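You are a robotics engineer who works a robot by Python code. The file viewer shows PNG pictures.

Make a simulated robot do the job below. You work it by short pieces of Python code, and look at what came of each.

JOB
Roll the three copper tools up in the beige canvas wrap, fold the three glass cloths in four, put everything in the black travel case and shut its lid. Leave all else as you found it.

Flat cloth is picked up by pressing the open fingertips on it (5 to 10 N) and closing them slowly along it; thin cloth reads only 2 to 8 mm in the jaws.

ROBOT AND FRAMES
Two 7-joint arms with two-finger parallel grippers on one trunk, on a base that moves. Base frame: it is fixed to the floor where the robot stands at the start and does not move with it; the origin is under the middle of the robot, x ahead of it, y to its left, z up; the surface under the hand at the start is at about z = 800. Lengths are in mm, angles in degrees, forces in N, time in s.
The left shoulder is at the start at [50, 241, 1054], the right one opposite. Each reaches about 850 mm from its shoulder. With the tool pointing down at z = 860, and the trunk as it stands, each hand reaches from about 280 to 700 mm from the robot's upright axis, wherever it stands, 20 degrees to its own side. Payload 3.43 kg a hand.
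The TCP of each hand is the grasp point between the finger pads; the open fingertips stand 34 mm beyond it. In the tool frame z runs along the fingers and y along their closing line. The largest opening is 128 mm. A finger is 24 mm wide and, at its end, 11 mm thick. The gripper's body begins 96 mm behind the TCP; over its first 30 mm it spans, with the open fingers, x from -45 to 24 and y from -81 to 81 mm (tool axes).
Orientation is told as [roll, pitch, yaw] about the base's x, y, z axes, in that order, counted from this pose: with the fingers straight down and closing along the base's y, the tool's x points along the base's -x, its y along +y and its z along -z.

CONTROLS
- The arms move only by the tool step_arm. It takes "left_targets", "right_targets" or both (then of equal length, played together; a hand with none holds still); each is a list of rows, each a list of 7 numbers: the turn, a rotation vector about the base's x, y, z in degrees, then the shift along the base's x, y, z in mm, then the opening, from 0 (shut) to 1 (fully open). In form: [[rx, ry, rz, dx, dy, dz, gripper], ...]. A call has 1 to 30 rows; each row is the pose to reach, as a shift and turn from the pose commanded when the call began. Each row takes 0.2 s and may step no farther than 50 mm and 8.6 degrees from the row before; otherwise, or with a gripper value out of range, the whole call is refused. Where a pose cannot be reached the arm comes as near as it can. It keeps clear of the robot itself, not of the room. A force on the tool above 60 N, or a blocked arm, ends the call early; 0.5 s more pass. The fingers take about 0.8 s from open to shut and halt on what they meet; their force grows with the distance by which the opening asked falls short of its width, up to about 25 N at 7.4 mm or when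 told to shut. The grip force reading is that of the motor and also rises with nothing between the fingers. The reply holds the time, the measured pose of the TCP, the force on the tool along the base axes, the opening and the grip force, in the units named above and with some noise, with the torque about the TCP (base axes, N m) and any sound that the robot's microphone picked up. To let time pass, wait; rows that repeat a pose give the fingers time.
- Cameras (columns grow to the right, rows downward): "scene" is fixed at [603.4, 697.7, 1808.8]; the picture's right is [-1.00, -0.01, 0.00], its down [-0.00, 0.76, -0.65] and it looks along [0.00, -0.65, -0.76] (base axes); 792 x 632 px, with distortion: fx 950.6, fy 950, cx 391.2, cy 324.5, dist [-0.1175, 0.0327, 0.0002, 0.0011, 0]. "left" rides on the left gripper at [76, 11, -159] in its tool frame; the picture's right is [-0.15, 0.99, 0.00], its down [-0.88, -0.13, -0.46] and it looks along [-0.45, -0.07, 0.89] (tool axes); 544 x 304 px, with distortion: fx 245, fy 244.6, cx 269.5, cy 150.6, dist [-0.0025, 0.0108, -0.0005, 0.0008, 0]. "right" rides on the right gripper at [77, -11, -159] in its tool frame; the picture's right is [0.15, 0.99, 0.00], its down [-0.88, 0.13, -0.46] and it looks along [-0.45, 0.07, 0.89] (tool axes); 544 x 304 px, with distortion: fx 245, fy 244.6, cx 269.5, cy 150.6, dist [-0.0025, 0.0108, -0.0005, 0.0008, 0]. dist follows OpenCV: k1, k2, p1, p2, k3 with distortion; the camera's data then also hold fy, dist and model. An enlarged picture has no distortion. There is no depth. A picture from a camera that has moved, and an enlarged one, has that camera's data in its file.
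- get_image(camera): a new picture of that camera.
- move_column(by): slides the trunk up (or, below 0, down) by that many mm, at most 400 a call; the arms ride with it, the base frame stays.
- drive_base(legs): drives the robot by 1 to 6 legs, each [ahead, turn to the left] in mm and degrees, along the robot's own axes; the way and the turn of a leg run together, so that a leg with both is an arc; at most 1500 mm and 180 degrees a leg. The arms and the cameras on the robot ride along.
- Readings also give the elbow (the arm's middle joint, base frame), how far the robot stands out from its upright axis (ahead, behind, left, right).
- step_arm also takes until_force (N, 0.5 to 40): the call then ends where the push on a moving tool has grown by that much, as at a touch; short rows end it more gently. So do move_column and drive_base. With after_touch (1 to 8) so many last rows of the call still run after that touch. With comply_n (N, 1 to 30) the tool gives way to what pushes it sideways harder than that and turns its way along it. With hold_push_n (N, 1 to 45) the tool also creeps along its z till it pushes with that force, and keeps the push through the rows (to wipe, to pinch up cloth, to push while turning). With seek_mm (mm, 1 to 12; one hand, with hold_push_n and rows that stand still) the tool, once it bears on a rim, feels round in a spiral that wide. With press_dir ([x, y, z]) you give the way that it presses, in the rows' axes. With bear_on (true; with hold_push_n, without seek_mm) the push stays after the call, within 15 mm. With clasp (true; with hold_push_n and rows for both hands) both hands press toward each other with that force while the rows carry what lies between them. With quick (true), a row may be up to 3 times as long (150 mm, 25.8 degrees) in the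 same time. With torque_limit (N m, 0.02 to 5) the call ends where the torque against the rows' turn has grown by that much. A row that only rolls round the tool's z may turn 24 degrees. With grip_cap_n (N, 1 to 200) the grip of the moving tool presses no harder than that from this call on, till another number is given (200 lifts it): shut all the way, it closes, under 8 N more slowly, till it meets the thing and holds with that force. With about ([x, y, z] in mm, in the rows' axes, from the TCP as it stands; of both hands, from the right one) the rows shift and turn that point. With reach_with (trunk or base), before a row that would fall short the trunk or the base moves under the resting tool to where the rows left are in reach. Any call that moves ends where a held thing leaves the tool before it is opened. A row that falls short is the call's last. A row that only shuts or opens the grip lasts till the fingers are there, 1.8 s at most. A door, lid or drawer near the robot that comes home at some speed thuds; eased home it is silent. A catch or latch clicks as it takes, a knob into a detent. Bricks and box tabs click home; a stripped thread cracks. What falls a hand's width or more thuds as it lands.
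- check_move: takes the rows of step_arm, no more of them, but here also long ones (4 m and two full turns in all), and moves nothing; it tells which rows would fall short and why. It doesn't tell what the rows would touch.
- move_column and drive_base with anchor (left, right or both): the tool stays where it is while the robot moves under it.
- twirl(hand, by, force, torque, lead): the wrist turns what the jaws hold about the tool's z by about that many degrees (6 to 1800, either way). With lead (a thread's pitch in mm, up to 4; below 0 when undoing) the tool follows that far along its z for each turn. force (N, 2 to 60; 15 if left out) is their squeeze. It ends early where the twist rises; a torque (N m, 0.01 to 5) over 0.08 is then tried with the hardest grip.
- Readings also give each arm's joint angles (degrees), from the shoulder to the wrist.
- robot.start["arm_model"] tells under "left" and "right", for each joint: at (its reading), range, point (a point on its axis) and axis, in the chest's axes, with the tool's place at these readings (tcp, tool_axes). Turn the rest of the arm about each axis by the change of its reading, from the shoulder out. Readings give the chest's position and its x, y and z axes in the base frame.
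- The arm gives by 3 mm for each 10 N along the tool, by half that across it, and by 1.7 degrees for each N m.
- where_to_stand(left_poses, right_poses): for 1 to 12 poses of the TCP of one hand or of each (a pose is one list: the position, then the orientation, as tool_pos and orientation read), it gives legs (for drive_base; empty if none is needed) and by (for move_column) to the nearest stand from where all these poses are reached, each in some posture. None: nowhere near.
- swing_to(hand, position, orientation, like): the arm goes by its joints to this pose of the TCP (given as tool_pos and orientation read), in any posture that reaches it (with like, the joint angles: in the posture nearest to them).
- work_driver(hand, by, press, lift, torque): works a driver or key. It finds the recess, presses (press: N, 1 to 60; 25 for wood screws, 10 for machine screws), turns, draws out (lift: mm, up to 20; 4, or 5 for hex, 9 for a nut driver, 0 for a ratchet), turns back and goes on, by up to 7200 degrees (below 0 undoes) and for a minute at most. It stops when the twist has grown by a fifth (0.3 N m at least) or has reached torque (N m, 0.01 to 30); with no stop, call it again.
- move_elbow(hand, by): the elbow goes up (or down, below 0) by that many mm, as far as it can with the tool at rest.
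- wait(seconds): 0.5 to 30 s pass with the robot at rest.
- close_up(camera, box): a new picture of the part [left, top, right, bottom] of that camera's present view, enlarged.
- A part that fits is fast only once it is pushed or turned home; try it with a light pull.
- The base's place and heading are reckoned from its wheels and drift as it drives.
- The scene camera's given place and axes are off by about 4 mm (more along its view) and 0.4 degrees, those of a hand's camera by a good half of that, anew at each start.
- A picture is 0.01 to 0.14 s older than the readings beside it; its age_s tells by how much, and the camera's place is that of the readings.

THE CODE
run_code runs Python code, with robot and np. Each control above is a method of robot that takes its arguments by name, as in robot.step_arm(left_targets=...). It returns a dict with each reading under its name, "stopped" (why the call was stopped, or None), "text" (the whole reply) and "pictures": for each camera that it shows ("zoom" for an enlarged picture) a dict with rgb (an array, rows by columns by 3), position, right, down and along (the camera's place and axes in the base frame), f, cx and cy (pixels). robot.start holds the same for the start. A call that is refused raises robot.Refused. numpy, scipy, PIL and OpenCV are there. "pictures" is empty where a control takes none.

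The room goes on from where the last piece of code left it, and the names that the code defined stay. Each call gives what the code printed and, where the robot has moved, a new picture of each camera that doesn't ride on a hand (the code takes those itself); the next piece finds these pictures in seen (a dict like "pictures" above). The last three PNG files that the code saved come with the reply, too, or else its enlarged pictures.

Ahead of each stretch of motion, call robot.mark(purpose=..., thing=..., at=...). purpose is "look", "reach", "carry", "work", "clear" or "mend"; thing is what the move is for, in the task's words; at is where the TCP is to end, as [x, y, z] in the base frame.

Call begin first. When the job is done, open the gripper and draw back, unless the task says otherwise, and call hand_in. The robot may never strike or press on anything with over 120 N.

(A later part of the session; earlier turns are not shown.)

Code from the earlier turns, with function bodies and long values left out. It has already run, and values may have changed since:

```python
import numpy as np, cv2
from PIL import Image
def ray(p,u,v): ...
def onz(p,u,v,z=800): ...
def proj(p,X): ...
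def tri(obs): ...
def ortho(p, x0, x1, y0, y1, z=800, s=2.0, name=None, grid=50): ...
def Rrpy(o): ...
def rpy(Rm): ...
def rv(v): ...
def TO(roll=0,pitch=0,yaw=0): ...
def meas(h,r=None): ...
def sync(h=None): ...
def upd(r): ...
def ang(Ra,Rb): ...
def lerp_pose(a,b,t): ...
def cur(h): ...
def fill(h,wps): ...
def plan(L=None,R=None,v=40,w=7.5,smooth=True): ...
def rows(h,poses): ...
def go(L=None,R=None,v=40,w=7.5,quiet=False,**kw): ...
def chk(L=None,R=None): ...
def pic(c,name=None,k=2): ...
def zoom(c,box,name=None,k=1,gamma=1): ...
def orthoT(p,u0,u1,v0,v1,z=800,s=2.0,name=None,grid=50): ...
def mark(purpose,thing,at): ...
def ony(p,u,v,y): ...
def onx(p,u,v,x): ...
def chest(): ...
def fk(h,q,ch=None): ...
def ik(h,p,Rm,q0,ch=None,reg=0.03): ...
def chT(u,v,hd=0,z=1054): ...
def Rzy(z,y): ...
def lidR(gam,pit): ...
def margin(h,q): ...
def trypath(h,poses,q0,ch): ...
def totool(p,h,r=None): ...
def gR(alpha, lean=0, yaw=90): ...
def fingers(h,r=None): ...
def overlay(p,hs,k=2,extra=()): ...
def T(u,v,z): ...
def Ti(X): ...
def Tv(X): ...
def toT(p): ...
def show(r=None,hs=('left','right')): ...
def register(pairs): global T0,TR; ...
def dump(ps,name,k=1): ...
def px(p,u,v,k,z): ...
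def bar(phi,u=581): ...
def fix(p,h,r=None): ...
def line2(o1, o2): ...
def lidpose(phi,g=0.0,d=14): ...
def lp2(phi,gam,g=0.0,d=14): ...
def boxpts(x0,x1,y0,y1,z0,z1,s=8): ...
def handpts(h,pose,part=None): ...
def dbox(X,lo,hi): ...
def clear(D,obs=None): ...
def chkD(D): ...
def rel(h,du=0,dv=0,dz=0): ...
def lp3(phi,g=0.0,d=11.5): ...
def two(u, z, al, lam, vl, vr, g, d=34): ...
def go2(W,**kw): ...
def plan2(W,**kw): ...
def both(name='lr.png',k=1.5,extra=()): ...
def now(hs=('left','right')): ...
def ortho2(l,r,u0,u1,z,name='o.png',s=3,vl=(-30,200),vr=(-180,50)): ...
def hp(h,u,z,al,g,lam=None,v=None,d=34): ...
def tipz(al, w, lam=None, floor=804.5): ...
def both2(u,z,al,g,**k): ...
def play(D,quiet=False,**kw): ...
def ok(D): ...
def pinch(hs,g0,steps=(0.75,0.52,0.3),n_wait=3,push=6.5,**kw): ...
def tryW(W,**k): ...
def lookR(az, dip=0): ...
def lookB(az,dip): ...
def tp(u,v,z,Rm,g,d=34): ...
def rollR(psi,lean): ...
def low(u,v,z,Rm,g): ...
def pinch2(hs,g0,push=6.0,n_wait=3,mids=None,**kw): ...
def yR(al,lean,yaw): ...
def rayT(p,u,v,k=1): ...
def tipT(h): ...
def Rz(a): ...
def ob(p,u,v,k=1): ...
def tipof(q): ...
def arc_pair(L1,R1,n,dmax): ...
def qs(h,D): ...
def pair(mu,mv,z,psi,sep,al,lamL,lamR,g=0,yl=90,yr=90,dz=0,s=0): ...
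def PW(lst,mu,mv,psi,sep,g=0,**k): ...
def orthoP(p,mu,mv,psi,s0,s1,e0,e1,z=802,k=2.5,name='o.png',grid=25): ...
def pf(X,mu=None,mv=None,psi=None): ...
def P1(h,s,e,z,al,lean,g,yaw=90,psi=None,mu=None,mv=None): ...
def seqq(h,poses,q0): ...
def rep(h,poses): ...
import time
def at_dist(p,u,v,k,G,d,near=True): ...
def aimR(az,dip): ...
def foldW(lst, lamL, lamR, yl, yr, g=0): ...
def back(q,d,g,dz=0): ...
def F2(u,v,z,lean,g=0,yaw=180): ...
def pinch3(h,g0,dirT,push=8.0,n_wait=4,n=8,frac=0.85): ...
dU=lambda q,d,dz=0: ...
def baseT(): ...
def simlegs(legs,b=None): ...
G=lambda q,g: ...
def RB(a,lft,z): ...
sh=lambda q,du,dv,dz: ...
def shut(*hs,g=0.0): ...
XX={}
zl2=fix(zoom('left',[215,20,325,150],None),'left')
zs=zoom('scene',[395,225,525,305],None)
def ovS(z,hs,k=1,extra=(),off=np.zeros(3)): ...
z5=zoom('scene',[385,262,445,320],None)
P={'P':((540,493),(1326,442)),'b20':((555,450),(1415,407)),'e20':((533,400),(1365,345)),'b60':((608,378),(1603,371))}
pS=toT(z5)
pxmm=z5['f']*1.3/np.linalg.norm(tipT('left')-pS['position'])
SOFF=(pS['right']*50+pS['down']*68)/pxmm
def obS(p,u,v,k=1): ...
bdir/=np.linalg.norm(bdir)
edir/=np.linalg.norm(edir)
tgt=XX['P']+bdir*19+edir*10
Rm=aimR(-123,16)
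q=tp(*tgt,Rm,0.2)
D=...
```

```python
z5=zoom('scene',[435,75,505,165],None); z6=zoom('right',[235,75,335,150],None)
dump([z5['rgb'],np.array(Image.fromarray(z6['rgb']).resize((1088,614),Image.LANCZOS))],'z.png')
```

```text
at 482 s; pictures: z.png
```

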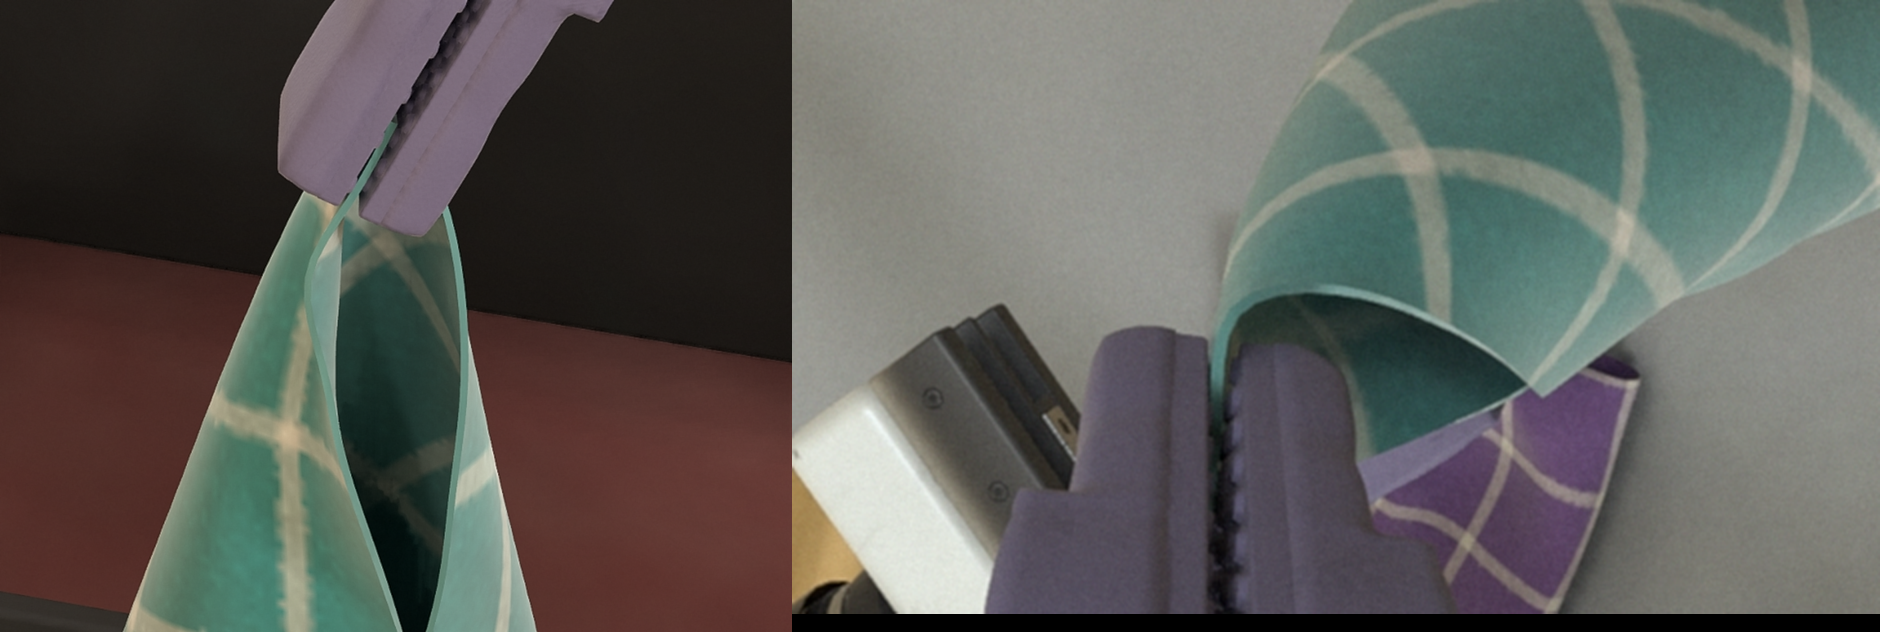

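```python
L1,R1=pair(590,95,1125,90,228,20,15,35,0,yl=90,yr=-305)
D=arc_pair(L1,R1,15,8)
if ok(D):
    mark('work','teal glass cloth, spread it',L1[0]); r=play(D); time.sleep(3)
    l,r_=both('lr.png',k=2)
```

```text
t 485.9 stopped: None
  left T [ 579.   217.5 1155.8] z [ 33. -26. -91.] y [-94.   0. -34.] F [ 0.8 -3.5  0.4] w 2.0 gf 24.7 q [136, 40, -99, 81, -61, 91, -48] elb [ 305.  457. 1230.]
  right T [ 580.2  -37.8 1151.7] z [ 28.  58. -77.] y [-88.  47.   3.] F [ 0.9  4.9 -0.1] w 2.0 gf 24.9 q [142, 33, -117, 83, -34, 63, 160] elb [ 290. -363. 1264.]
   > stops so far: 1
at 488 s; pictures: scene
```

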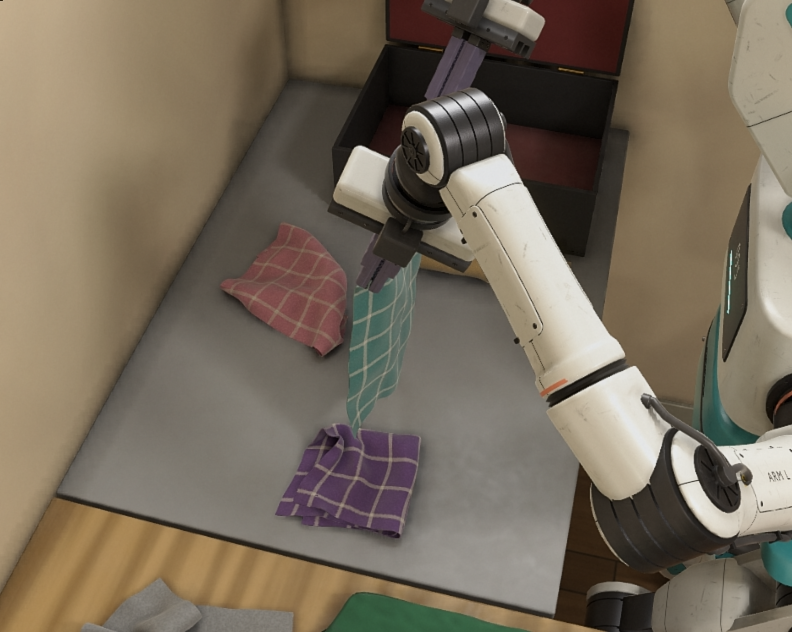

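View /workdir/runs/start0/lr.png

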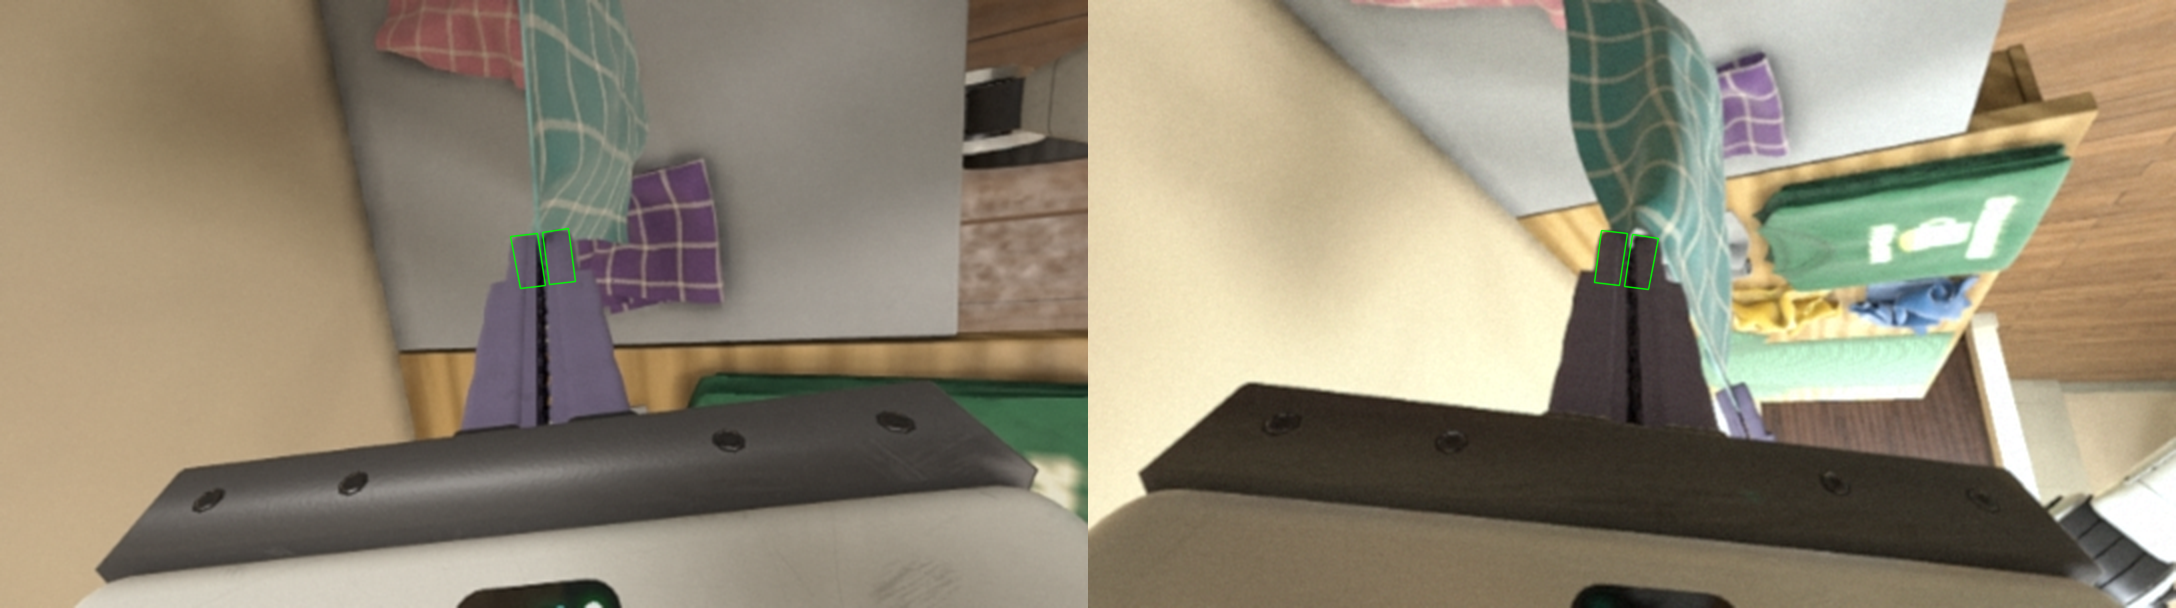

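```python
z6=fix(zoom('right',[215,0,345,200],None),'right'); z7=zoom('right',[240,85,330,160],None); z5=zoom('scene',[325,250,445,445],None); z8=fix(zoom('left',[240,0,350,130],None),'left')
up=lambda z:np.array(Image.fromarray(z['rgb']).resize((1088,614),Image.LANCZOS))
Image.fromarray(np.vstack([np.hstack([up(z6),up(z7)]),np.hstack([up(z8),np.pad(z5['rgb'][:614],((0,0),(0,296),(0,0)))])])).save('z.png')
```

```text
at 488 s; pictures: none, as the robot has not moved
```

View /workdir/runs/start0/z.png

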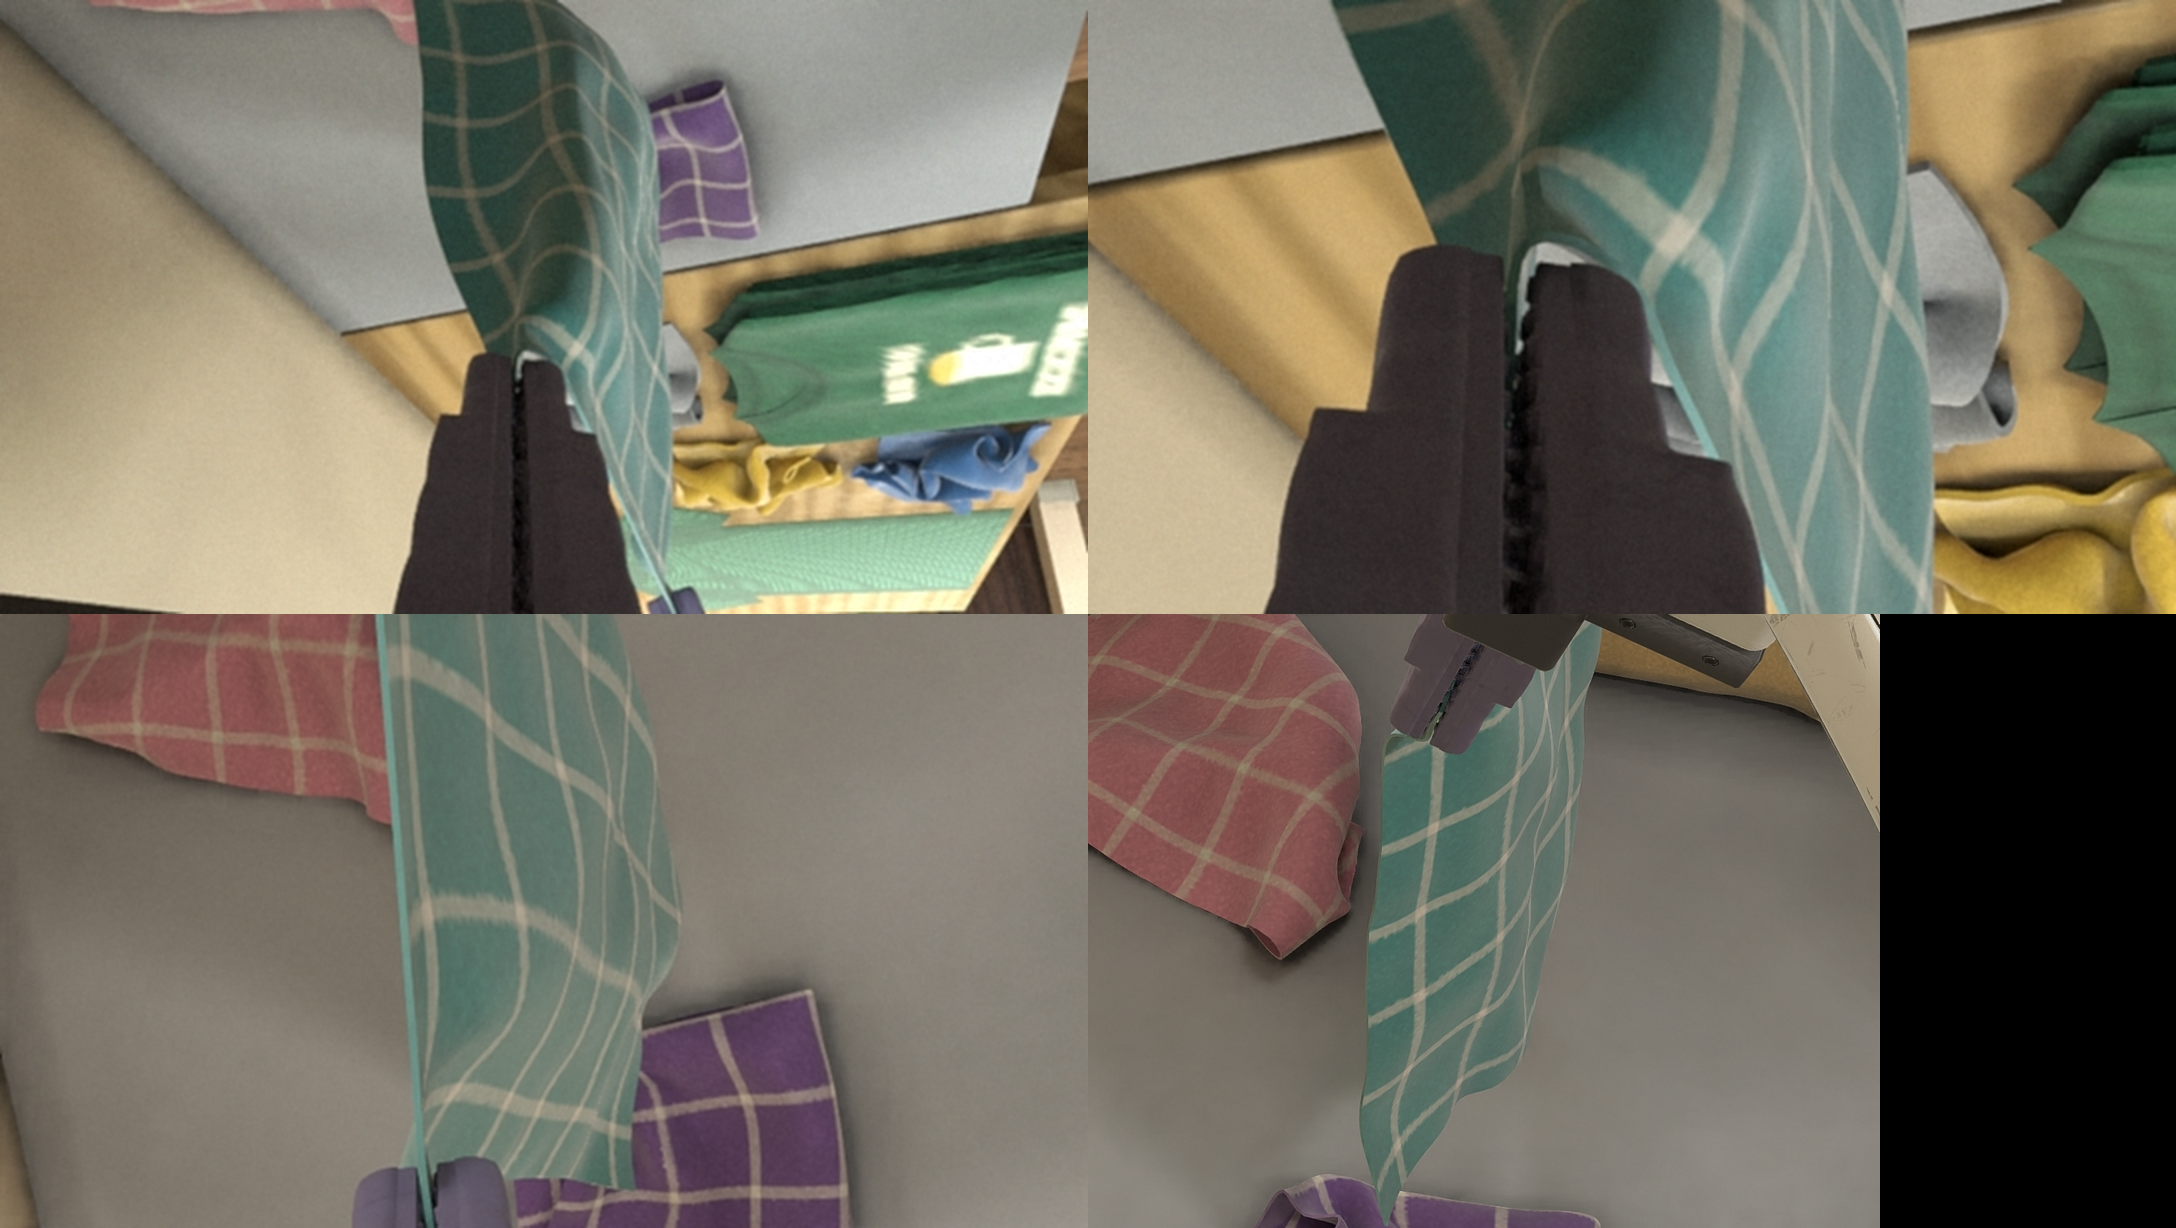

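```python
PSI,MU,MV=90,640,32
def PY(lst,sep,lamL=15): return [pair(MU,MV,z,PSI,sep,al,lamL,lr,0,yl=90,yr=yr,s=s) for s,z,al,lr,yr in lst]
lay=[(15,1085,22,30,-305),(5,1020,20,28,-305),(-55,962,16,25,-300),(-115,900,12,22,-295),(-172,856,8,20,-290),(-205,838,5,20,-288)]
fold=[(-175,860,2,20,-290),(-130,882,-3,20,-295),(-80,882,-8,20,-305),(-40,858,-12,20,-310),(-12,820,-15,20,-315)]
W=PY(lay+fold,236)
rep('right',[w[1] for w in W]); rep('left',[w[0] for w in W])
D=plan2(W); print(ok(D)); clear(D)
```

```text
r [ 655.  -86. 1085.] 0.0 17 [136, 33, -120, 74, -38, 66, 150] [ 311. -367. 1242.]
   r [ 645.  -86. 1020.] 0.0 19 [134, 35, -124, 83, -42, 59, 153] [ 313. -378. 1230.]
   r [585. -86. 962.] 0.0 14 [138, 40, -128, 100, -47, 53, 158] [ 294. -398. 1230.]
   r [525. -86. 900.] 0.0 9 [139, 42, -134, 114, -54, 47, 163] [ 285. -407. 1228.]
   r [468. -86. 856.] 0.0 6 [140, 42, -138, 125, -60, 43, 166] [ 282. -409. 1229.]
   r [435. -86. 838.] 0.0 4 [140, 43, -139, 129, -61, 42, 168] [ 281. -412. 1226.]
   r [465. -86. 860.] 0.0 8 [137, 42, -135, 119, -52, 50, 162] [ 293. -407. 1221.]
   r [510. -86. 882.] 0.0 13 [131, 37, -130, 103, -43, 60, 157] [ 320. -385. 1215.]
   r [560. -86. 882.] 0.0 14 [124, 29, -129, 83, -35, 70, 158] [ 356. -348. 1200.]
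   r [600. -86. 858.] 0.0 14 [115, 21, -129, 65, -32, 77, 157] [ 390. -312. 1168.]
   r [628. -86. 820.] 0.0 16 [106, 14, -129, 47, -30, 83, 156] [ 415. -275. 1124.]
   l [ 655.  150. 1085.] 0.0 29 [129, 30, -101, 74, -65, 82, -48] [ 348.  410. 1225.]
   l [ 645.  150. 1020.] 0.0 36 [125, 35, -103, 84, -67, 76, -43] [ 350.  430. 1202.]
   l [585. 150. 962.] 0.0 41 [124, 41, -106, 100, -69, 72, -34] [ 335.  461. 1187.]
   l [525. 150. 900.] 0.0 29 [122, 47, -109, 115, -73, 67, -26] [ 325.  483. 1169.]
   l [468. 150. 856.] 0.0 19 [120, 50, -112, 125, -76, 64, -19] [ 318.  495. 1156.]
   l [435. 150. 838.] 0.0 14 [119, 51, -113, 130, -77, 63, -16] [ 316.  500. 1150.]
   l [465. 150. 860.] 0.0 19 [119, 48, -110, 120, -69, 68, -23] [ 326.  489. 1155.]
   l [510. 150. 882.] 0.0 32 [116, 42, -108, 103, -60, 75, -33] [ 349.  464. 1157.]
   l [560. 150. 882.] 0.0 33 [112, 34, -107, 84, -56, 82, -43] [ 379.  428. 1147.]
   l [600. 150. 858.] 0.0 28 [105, 26, -107, 66, -54, 87, -52] [ 406.  389. 1125.]
   l [628. 150. 820.] 0.0 25 [99, 18, -108, 49, -53, 90, -60] [ 425.  349. 1095.]
True
23 rows {'hands': (179.1, 22), 'lf-table': (14.2, 22), 'rf-table': (14.8, 22), 'rb-case': (25.5, 22)}
at 488 s; pictures: scene
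```

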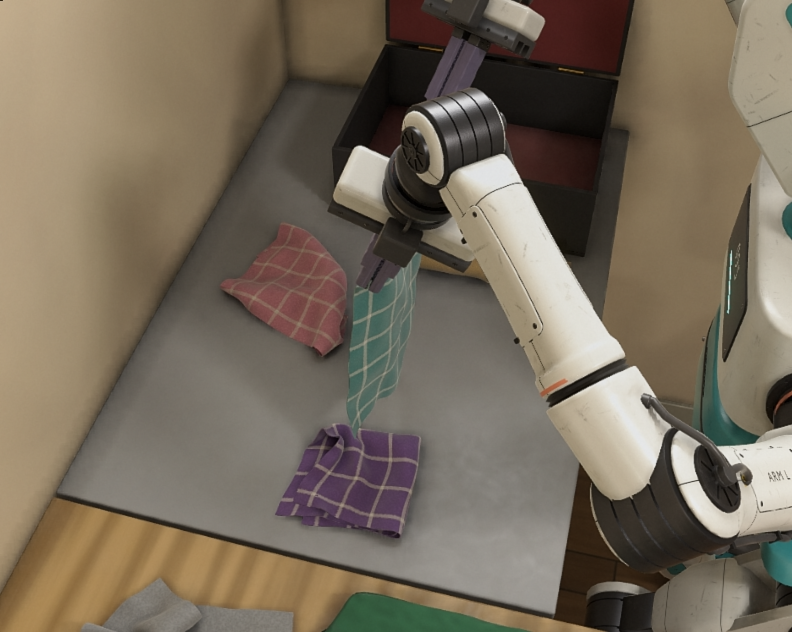

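```python
PSI,MU,MV=90,628,35
W=PY([(5,1118,22,30,-312),(15,1085,22,30,-318)],236)
D=plan2(W,v=25)
if ok(D):
    mark('work','teal glass cloth, lay it flat',W[-1][0][0]); r=play(D); time.sleep(3)
    l,r_=both('lr.png',k=2)
```

```text
t 489.7 stopped: None
  left T [ 630.6  160.5 1115.7] z [ 36. -26. -90.] y [-93.   0. -37.] F [ 0.2 -5.  -1.4] w 2.0 gf 25.0 q [130, 32, -101, 76, -64, 82, -46] elb [ 340.  417. 1226.]
  right T [ 632.3  -98.6 1112.6] z [ 32.  50. -80.] y [-76.  64.  10.] F [-0.8  6.9 -0.7] w 2.0 gf 25.4 q [140, 33, -124, 77, -35, 64, 162] elb [ 300. -366. 1251.]
   > stops so far: 1
at 493 s; pictures: scene
```

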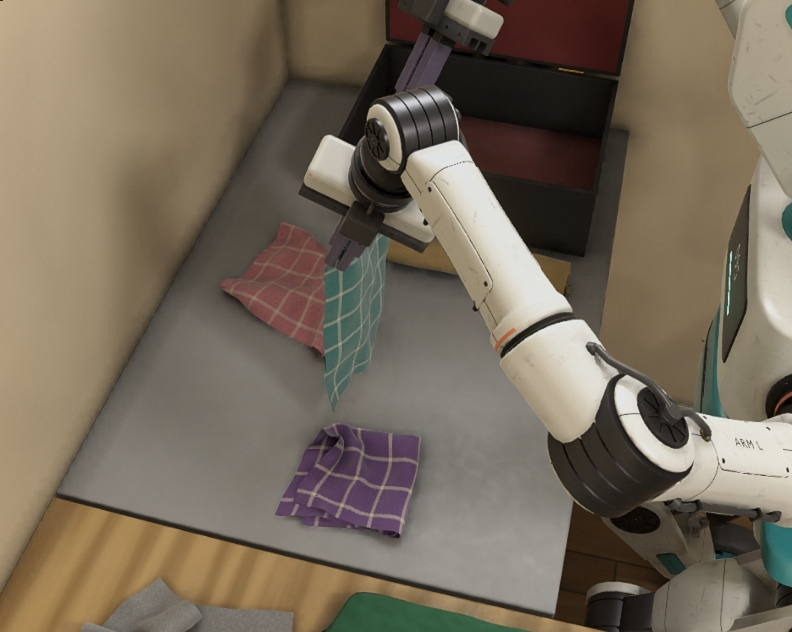

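View /workdir/runs/start0/lr.png

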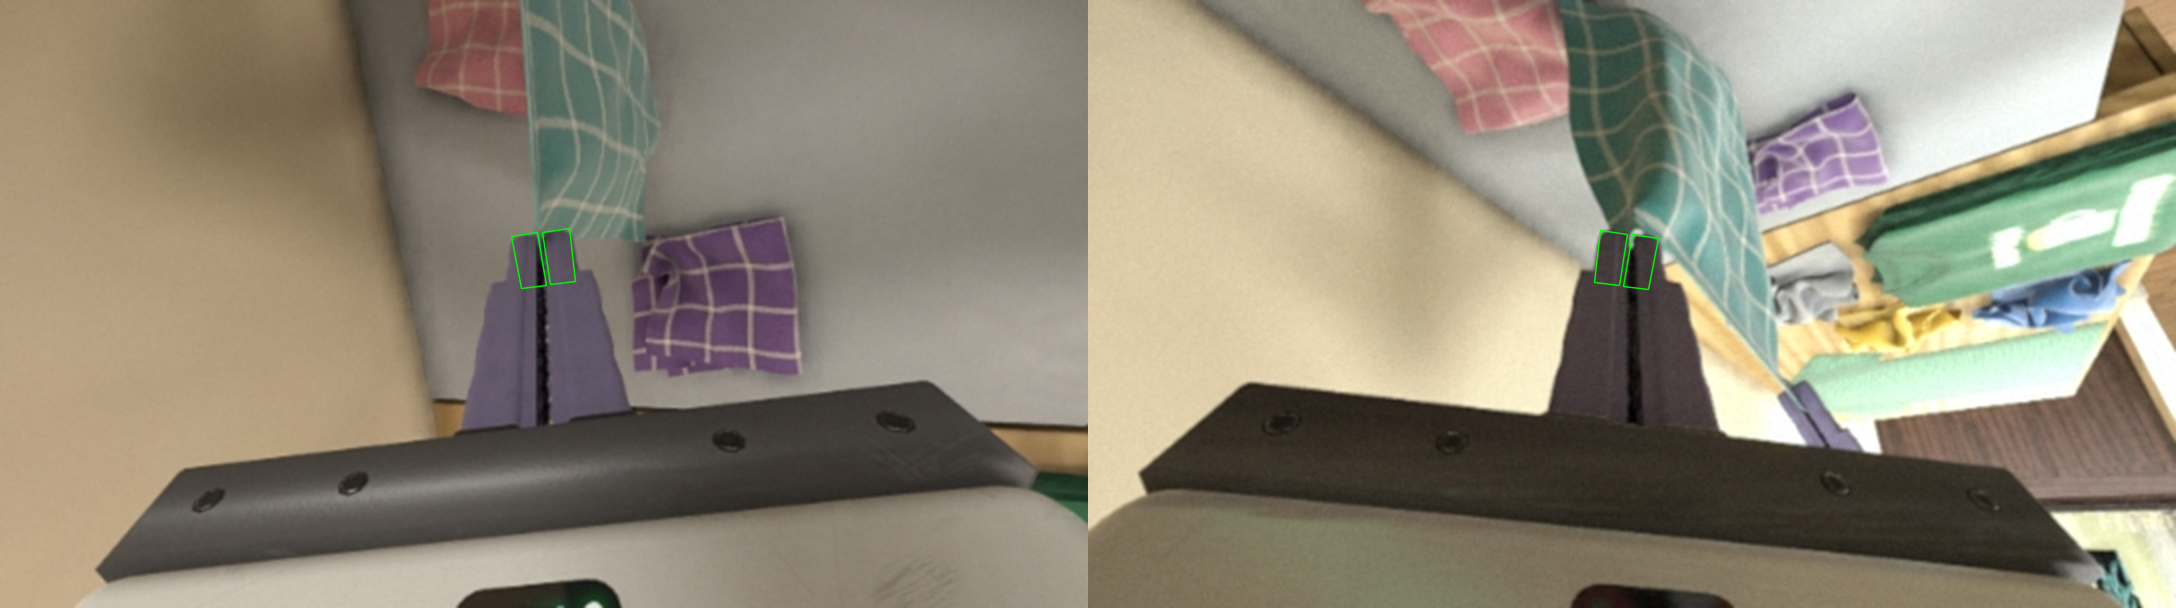

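```python
s=pic('scene'); X,e=tri([ob(l,642,240,2),obS(s,333,410,1)]); print(X.round(),e)
MV=30
lay=[(14,1060,22,28,-315),(3,1020,20,28,-310),(-55,962,16,25,-302),(-115,900,12,22,-294),(-170,858,8,20,-287),(-195,848,5,20,-285)]
W=PY(lay,234)
D=plan2(W,v=26); print(ok(D)); clear(D)
if ok(D):
    r=play(D); time.sleep(1.5)
    l,r_=both('lr.png',k=2)
    s=pic('scene'); orthoT(s,380,740,-180,230,802,2.5,'o.png',25)
```

```text
[655. 174. 838.] [2.3, 2.3]
True
15 rows {'hands': (187.6, 13), 'lf-table': (43.9, 14), 'rf-table': (43.7, 14)}
   ! right off by 3.1 [1.9 2.4 0.8] 0.9 deg
t 496.2 stopped: None
  left T [430.7 153.4 880.5] z [  9. -27. -96.] y [-100.   -0.   -9.] F [ 0.4 -8.3 -1. ] w 2.0 gf 25.5 q [121, 50, -112, 130, -75, 63, -15] elb [ 315.  498. 1156.]
  right T [432.1 -96.2 880.6] z [  9.  35. -93.] y [-97.  25.   0.] F [1.8 9.7 0.5] w 2.0 gf 24.3 q [141, 44, -139, 129, -59, 43, 164] elb [ 275. -415. 1228.]
   > stops so far: 1
at 496 s; pictures: scene, o.png
```

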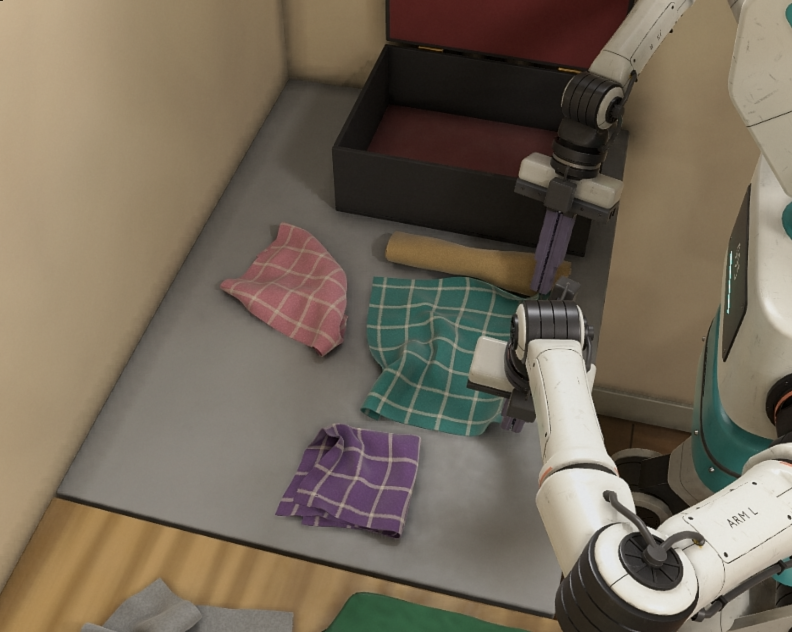

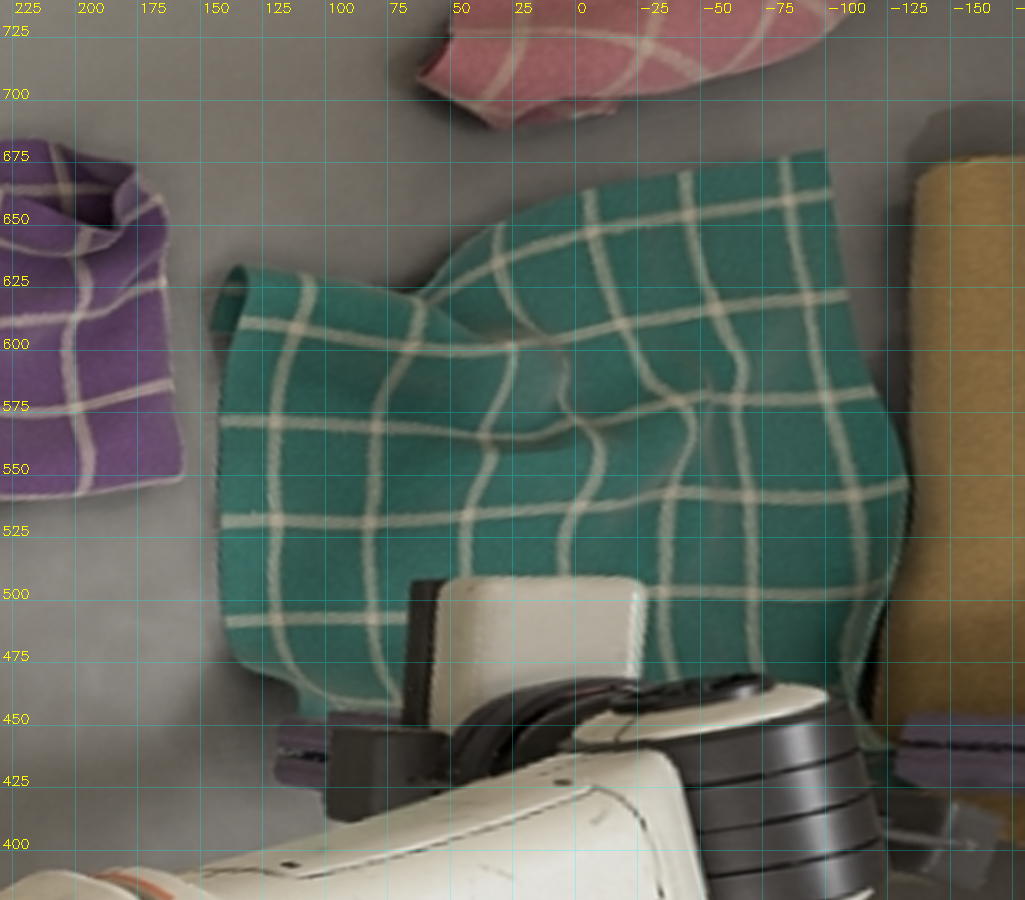

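View /workdir/runs/start0/lr.png

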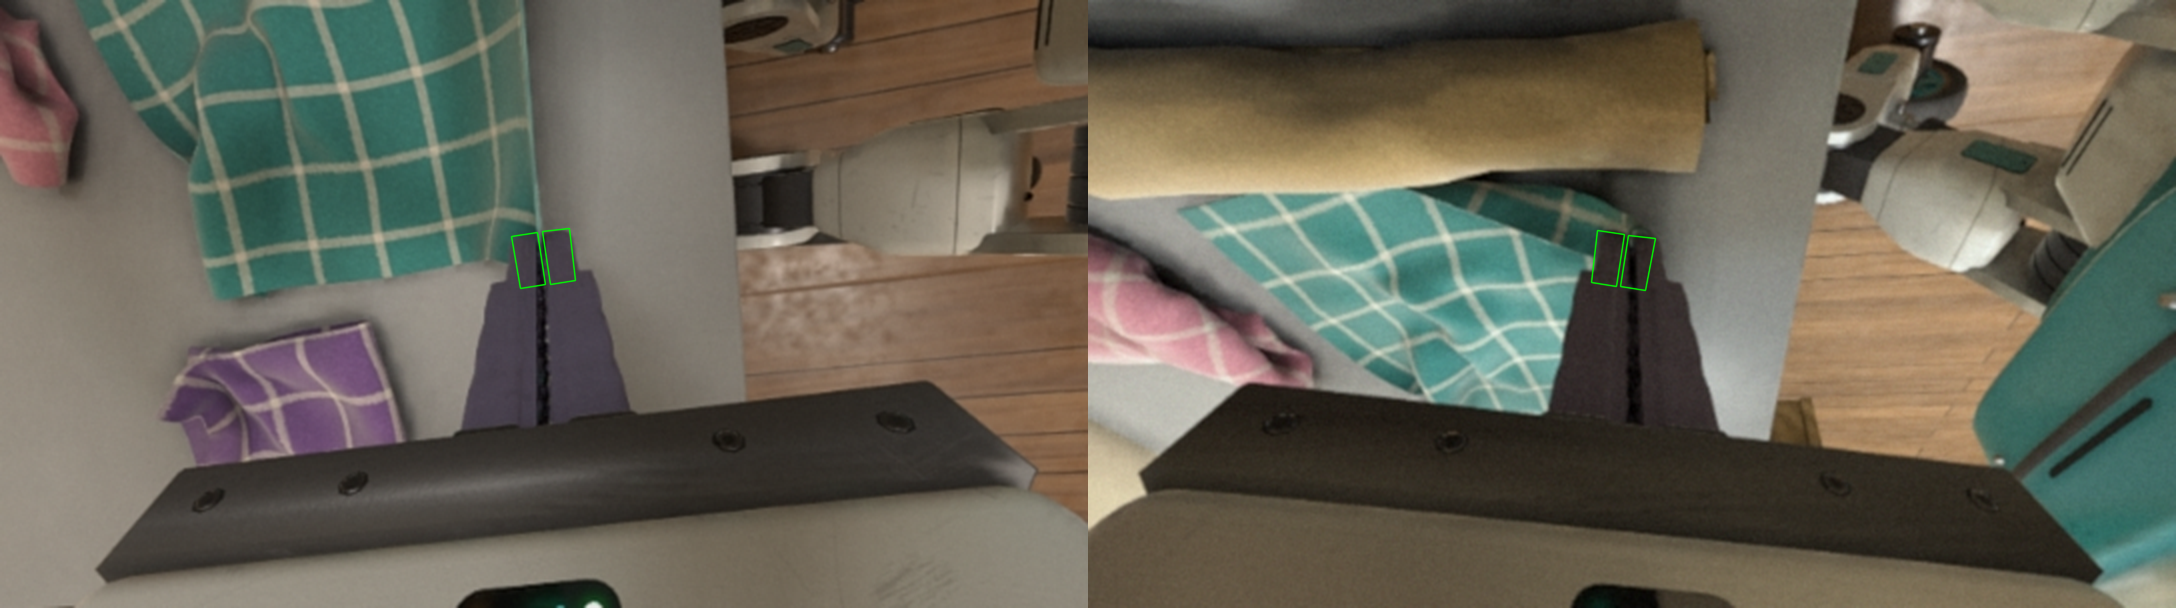

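```python
MV=42
W=PY([(-197,846,5,20,-285)],229)
mark('work','teal glass cloth, draw it flat',T(311,156,880))
r=play(plan2(W,v=8),quiet=True)
r=upd(robot.drive_base(legs=[[-120,0]])); sync(); print(r['stopped'],baseT()); show(r)
time.sleep(1.5)
l,r_=both('lr.png',k=2)
s=pic('scene'); orthoT(s,320,700,-180,230,802,2.5,'o.png',25)
```

```text
None [-52.3  34.   -1. ]
t 500.4 stopped: None
  left T [305.9 164.5 878.8] z [  9. -26. -96.] y [-100.    0.   -9.] F [ 0.4 -6.6 -1.1] w 2.0 gf 24.9 q [121, 52, -113, 131, -75, 64, -16] elb [ 185.  506. 1152.]
  right T [306.6 -82.  878.2] z [  9.  35. -93.] y [-97.  25.   0.] F [0.6 7.1 0.2] w 2.0 gf 24.9 q [141, 40, -138, 130, -60, 41, 167] elb [ 160. -401. 1235.]
   > stops so far: 1
at 500 s; pictures: scene, o.png
```

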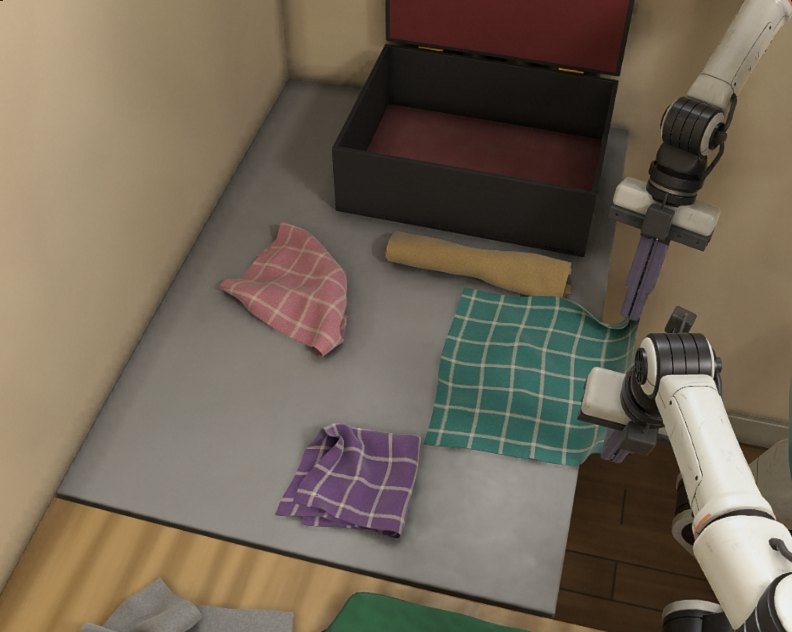

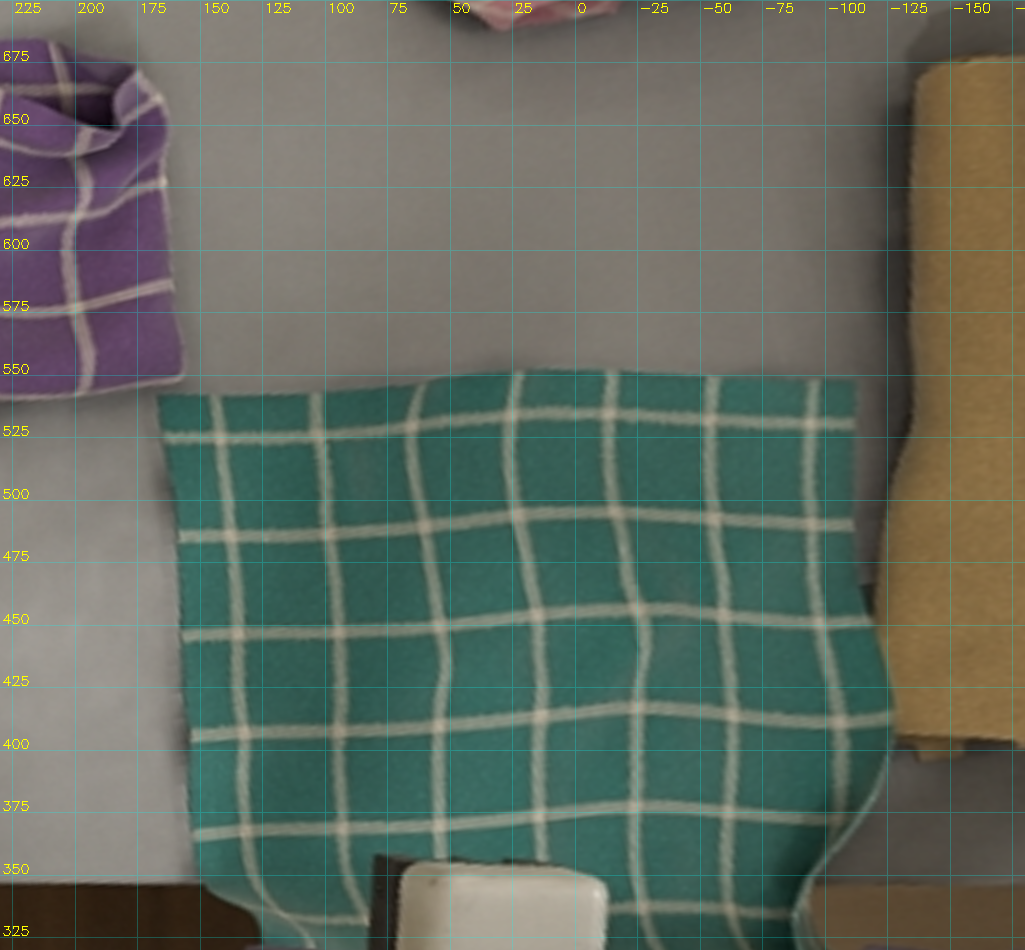

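View /workdir/runs/start0/lr.png

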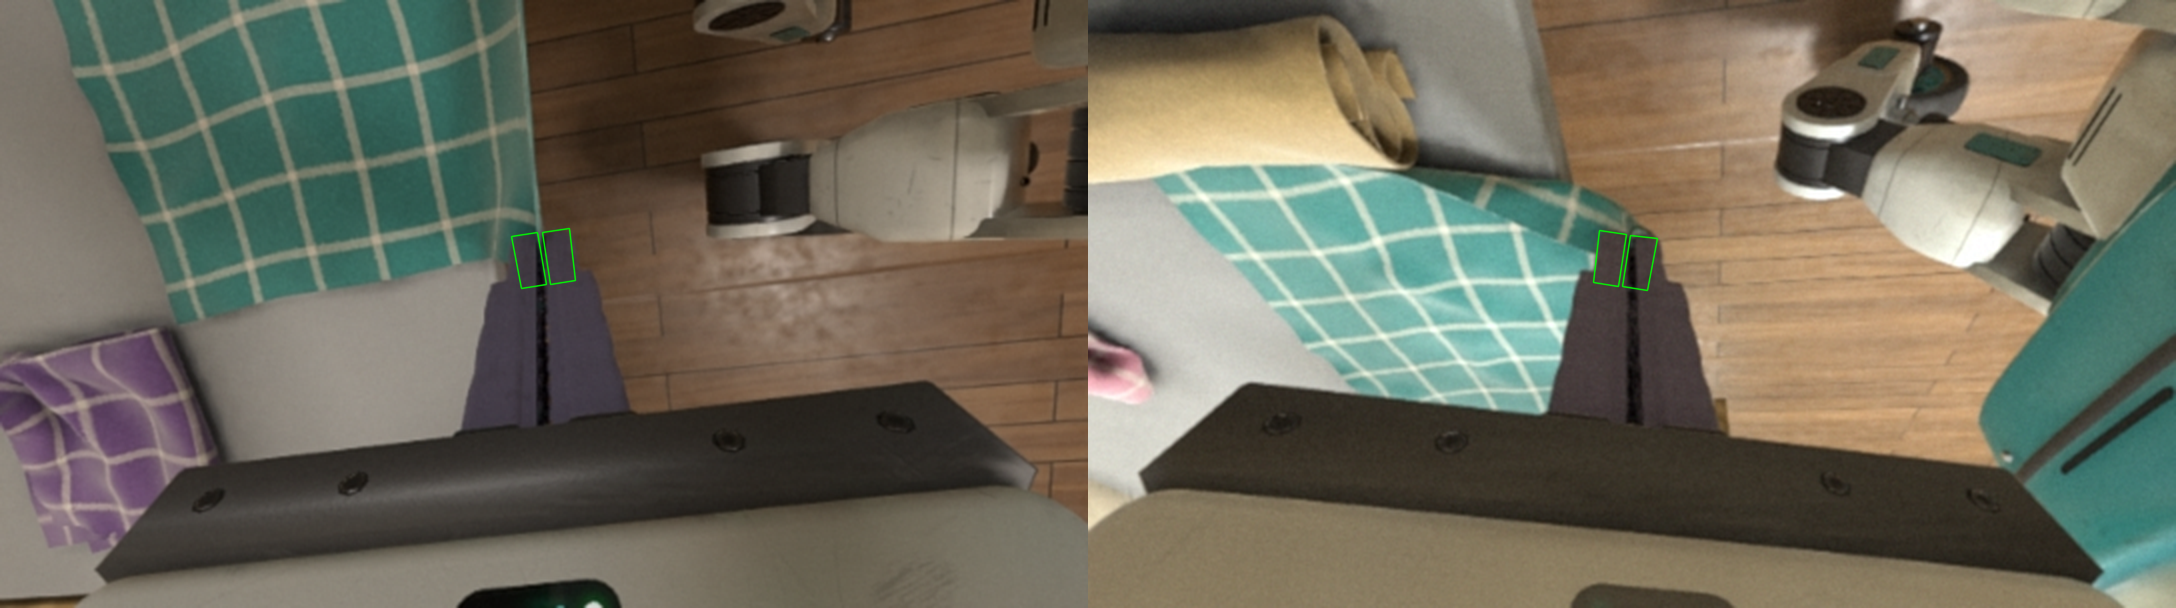

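```python
orthoT(l,320,620,-60,230,802,3,'o.png',25)
def F3(lst,lamL=15,yl=90): return [(tp(a,b,c,gR(al,lamL,yl),0),tp(d,e,f,gR(al,-lr,yr),0)) for a,b,c,d,e,f,al,lr,yr in lst]
lst=[(332,156,866,332,-72,866,2,20,-289),(376,156,886,378,-72,886,-2,20,-296),(425,156,887,430,-72,889,-6,20,-305),(470,157,868,477,-71,873,-10,20,-312),(503,157,838,512,-71,848,-12,20,-317),(517,157,818,526,-71,832,-13,20,-319)]
W=F3(lst); D=plan2(W,v=24); print(ok(D)); clear(D); qs('left',D); qs('right',D)
```

```text
True
15 rows {'hands': (164.8, 14), 'lf-table': (12.5, 14), 'rf-table': (27.0, 14), 'rb-case': (43.0, 14)}
left 0.0 17.5 [  99.   18. -108.   48.  -54.   89.  -62.] [ 302.  349. 1095.]
right 0.0 7.4 [ 104.   10. -130.   39.  -28.   86.  158.] [ 298. -249. 1119.]
at 500 s; pictures: scene, o.png
```

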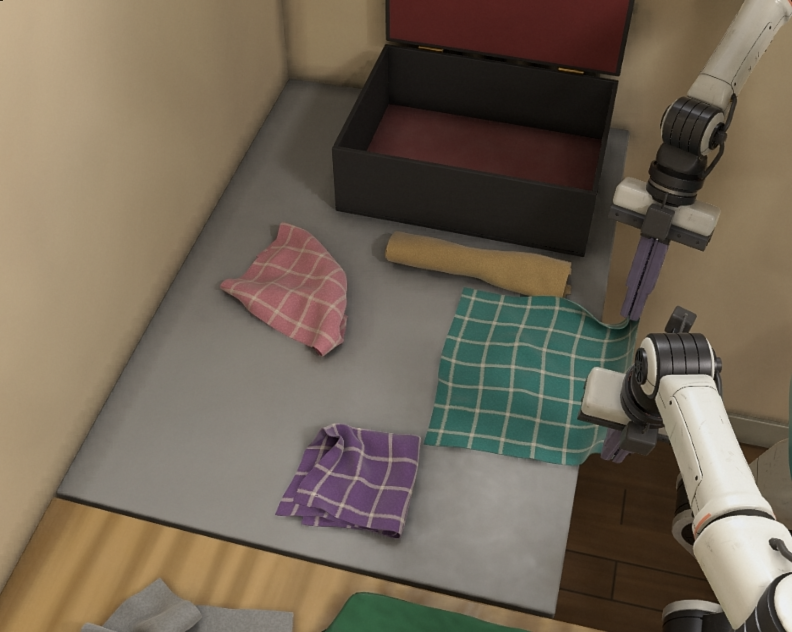

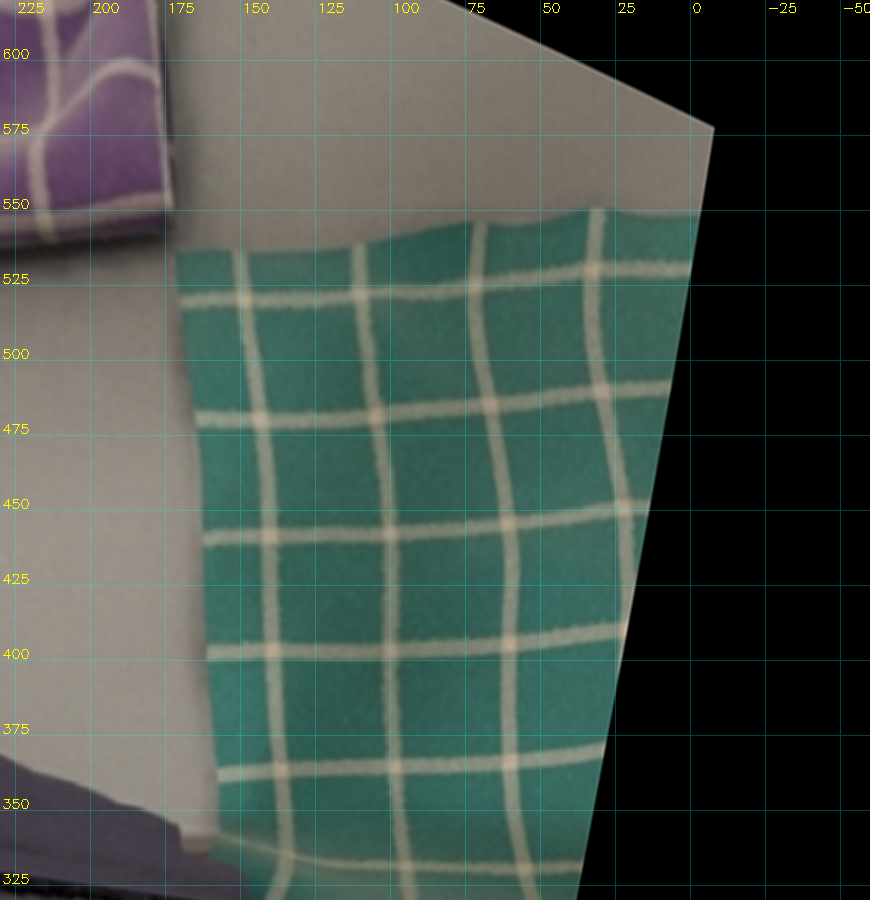

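```python
lst=[(330,157,866,330,-71,866,2,20,-289),(372,158,886,374,-70,886,-2,20,-296),(420,159,887,425,-69,889,-6,20,-305),(465,160,868,472,-68,873,-10,20,-312),(498,160,838,507,-68,848,-12,20,-318),(512,160,818,521,-68,832,-13,20,-322)]
W=F3(lst); D=plan2(W,v=24)
if ok(D):
    mark('work','teal glass cloth, first fold',W[-1][0][0]); r=play(D); time.sleep(1.5)
    l,r_=both('lr.png',k=2)
    s=pic('scene'); orthoT(s,340,620,-180,230,802,2.5,'o.png',25)
```

```text
t 503.8 stopped: None
  left T [519.5 169.  850.2] z [-22. -26. -94.] y [-97.   0.  23.] F [-1.8 -0.7 -0.8] w 2.0 gf 24.7 q [99, 20, -108, 50, -54, 89, -61] elb [ 300.  357. 1096.]
  right T [527.9 -79.  863.1] z [-21.  34. -92.] y [-54.  74.  40.] F [-0.2  1.8  0.3] w 2.0 gf 25.3 q [106, 10, -130, 42, -28, 84, 162] elb [ 295. -254. 1125.]
   > stops so far: 1
at 504 s; pictures: scene, o.png
```

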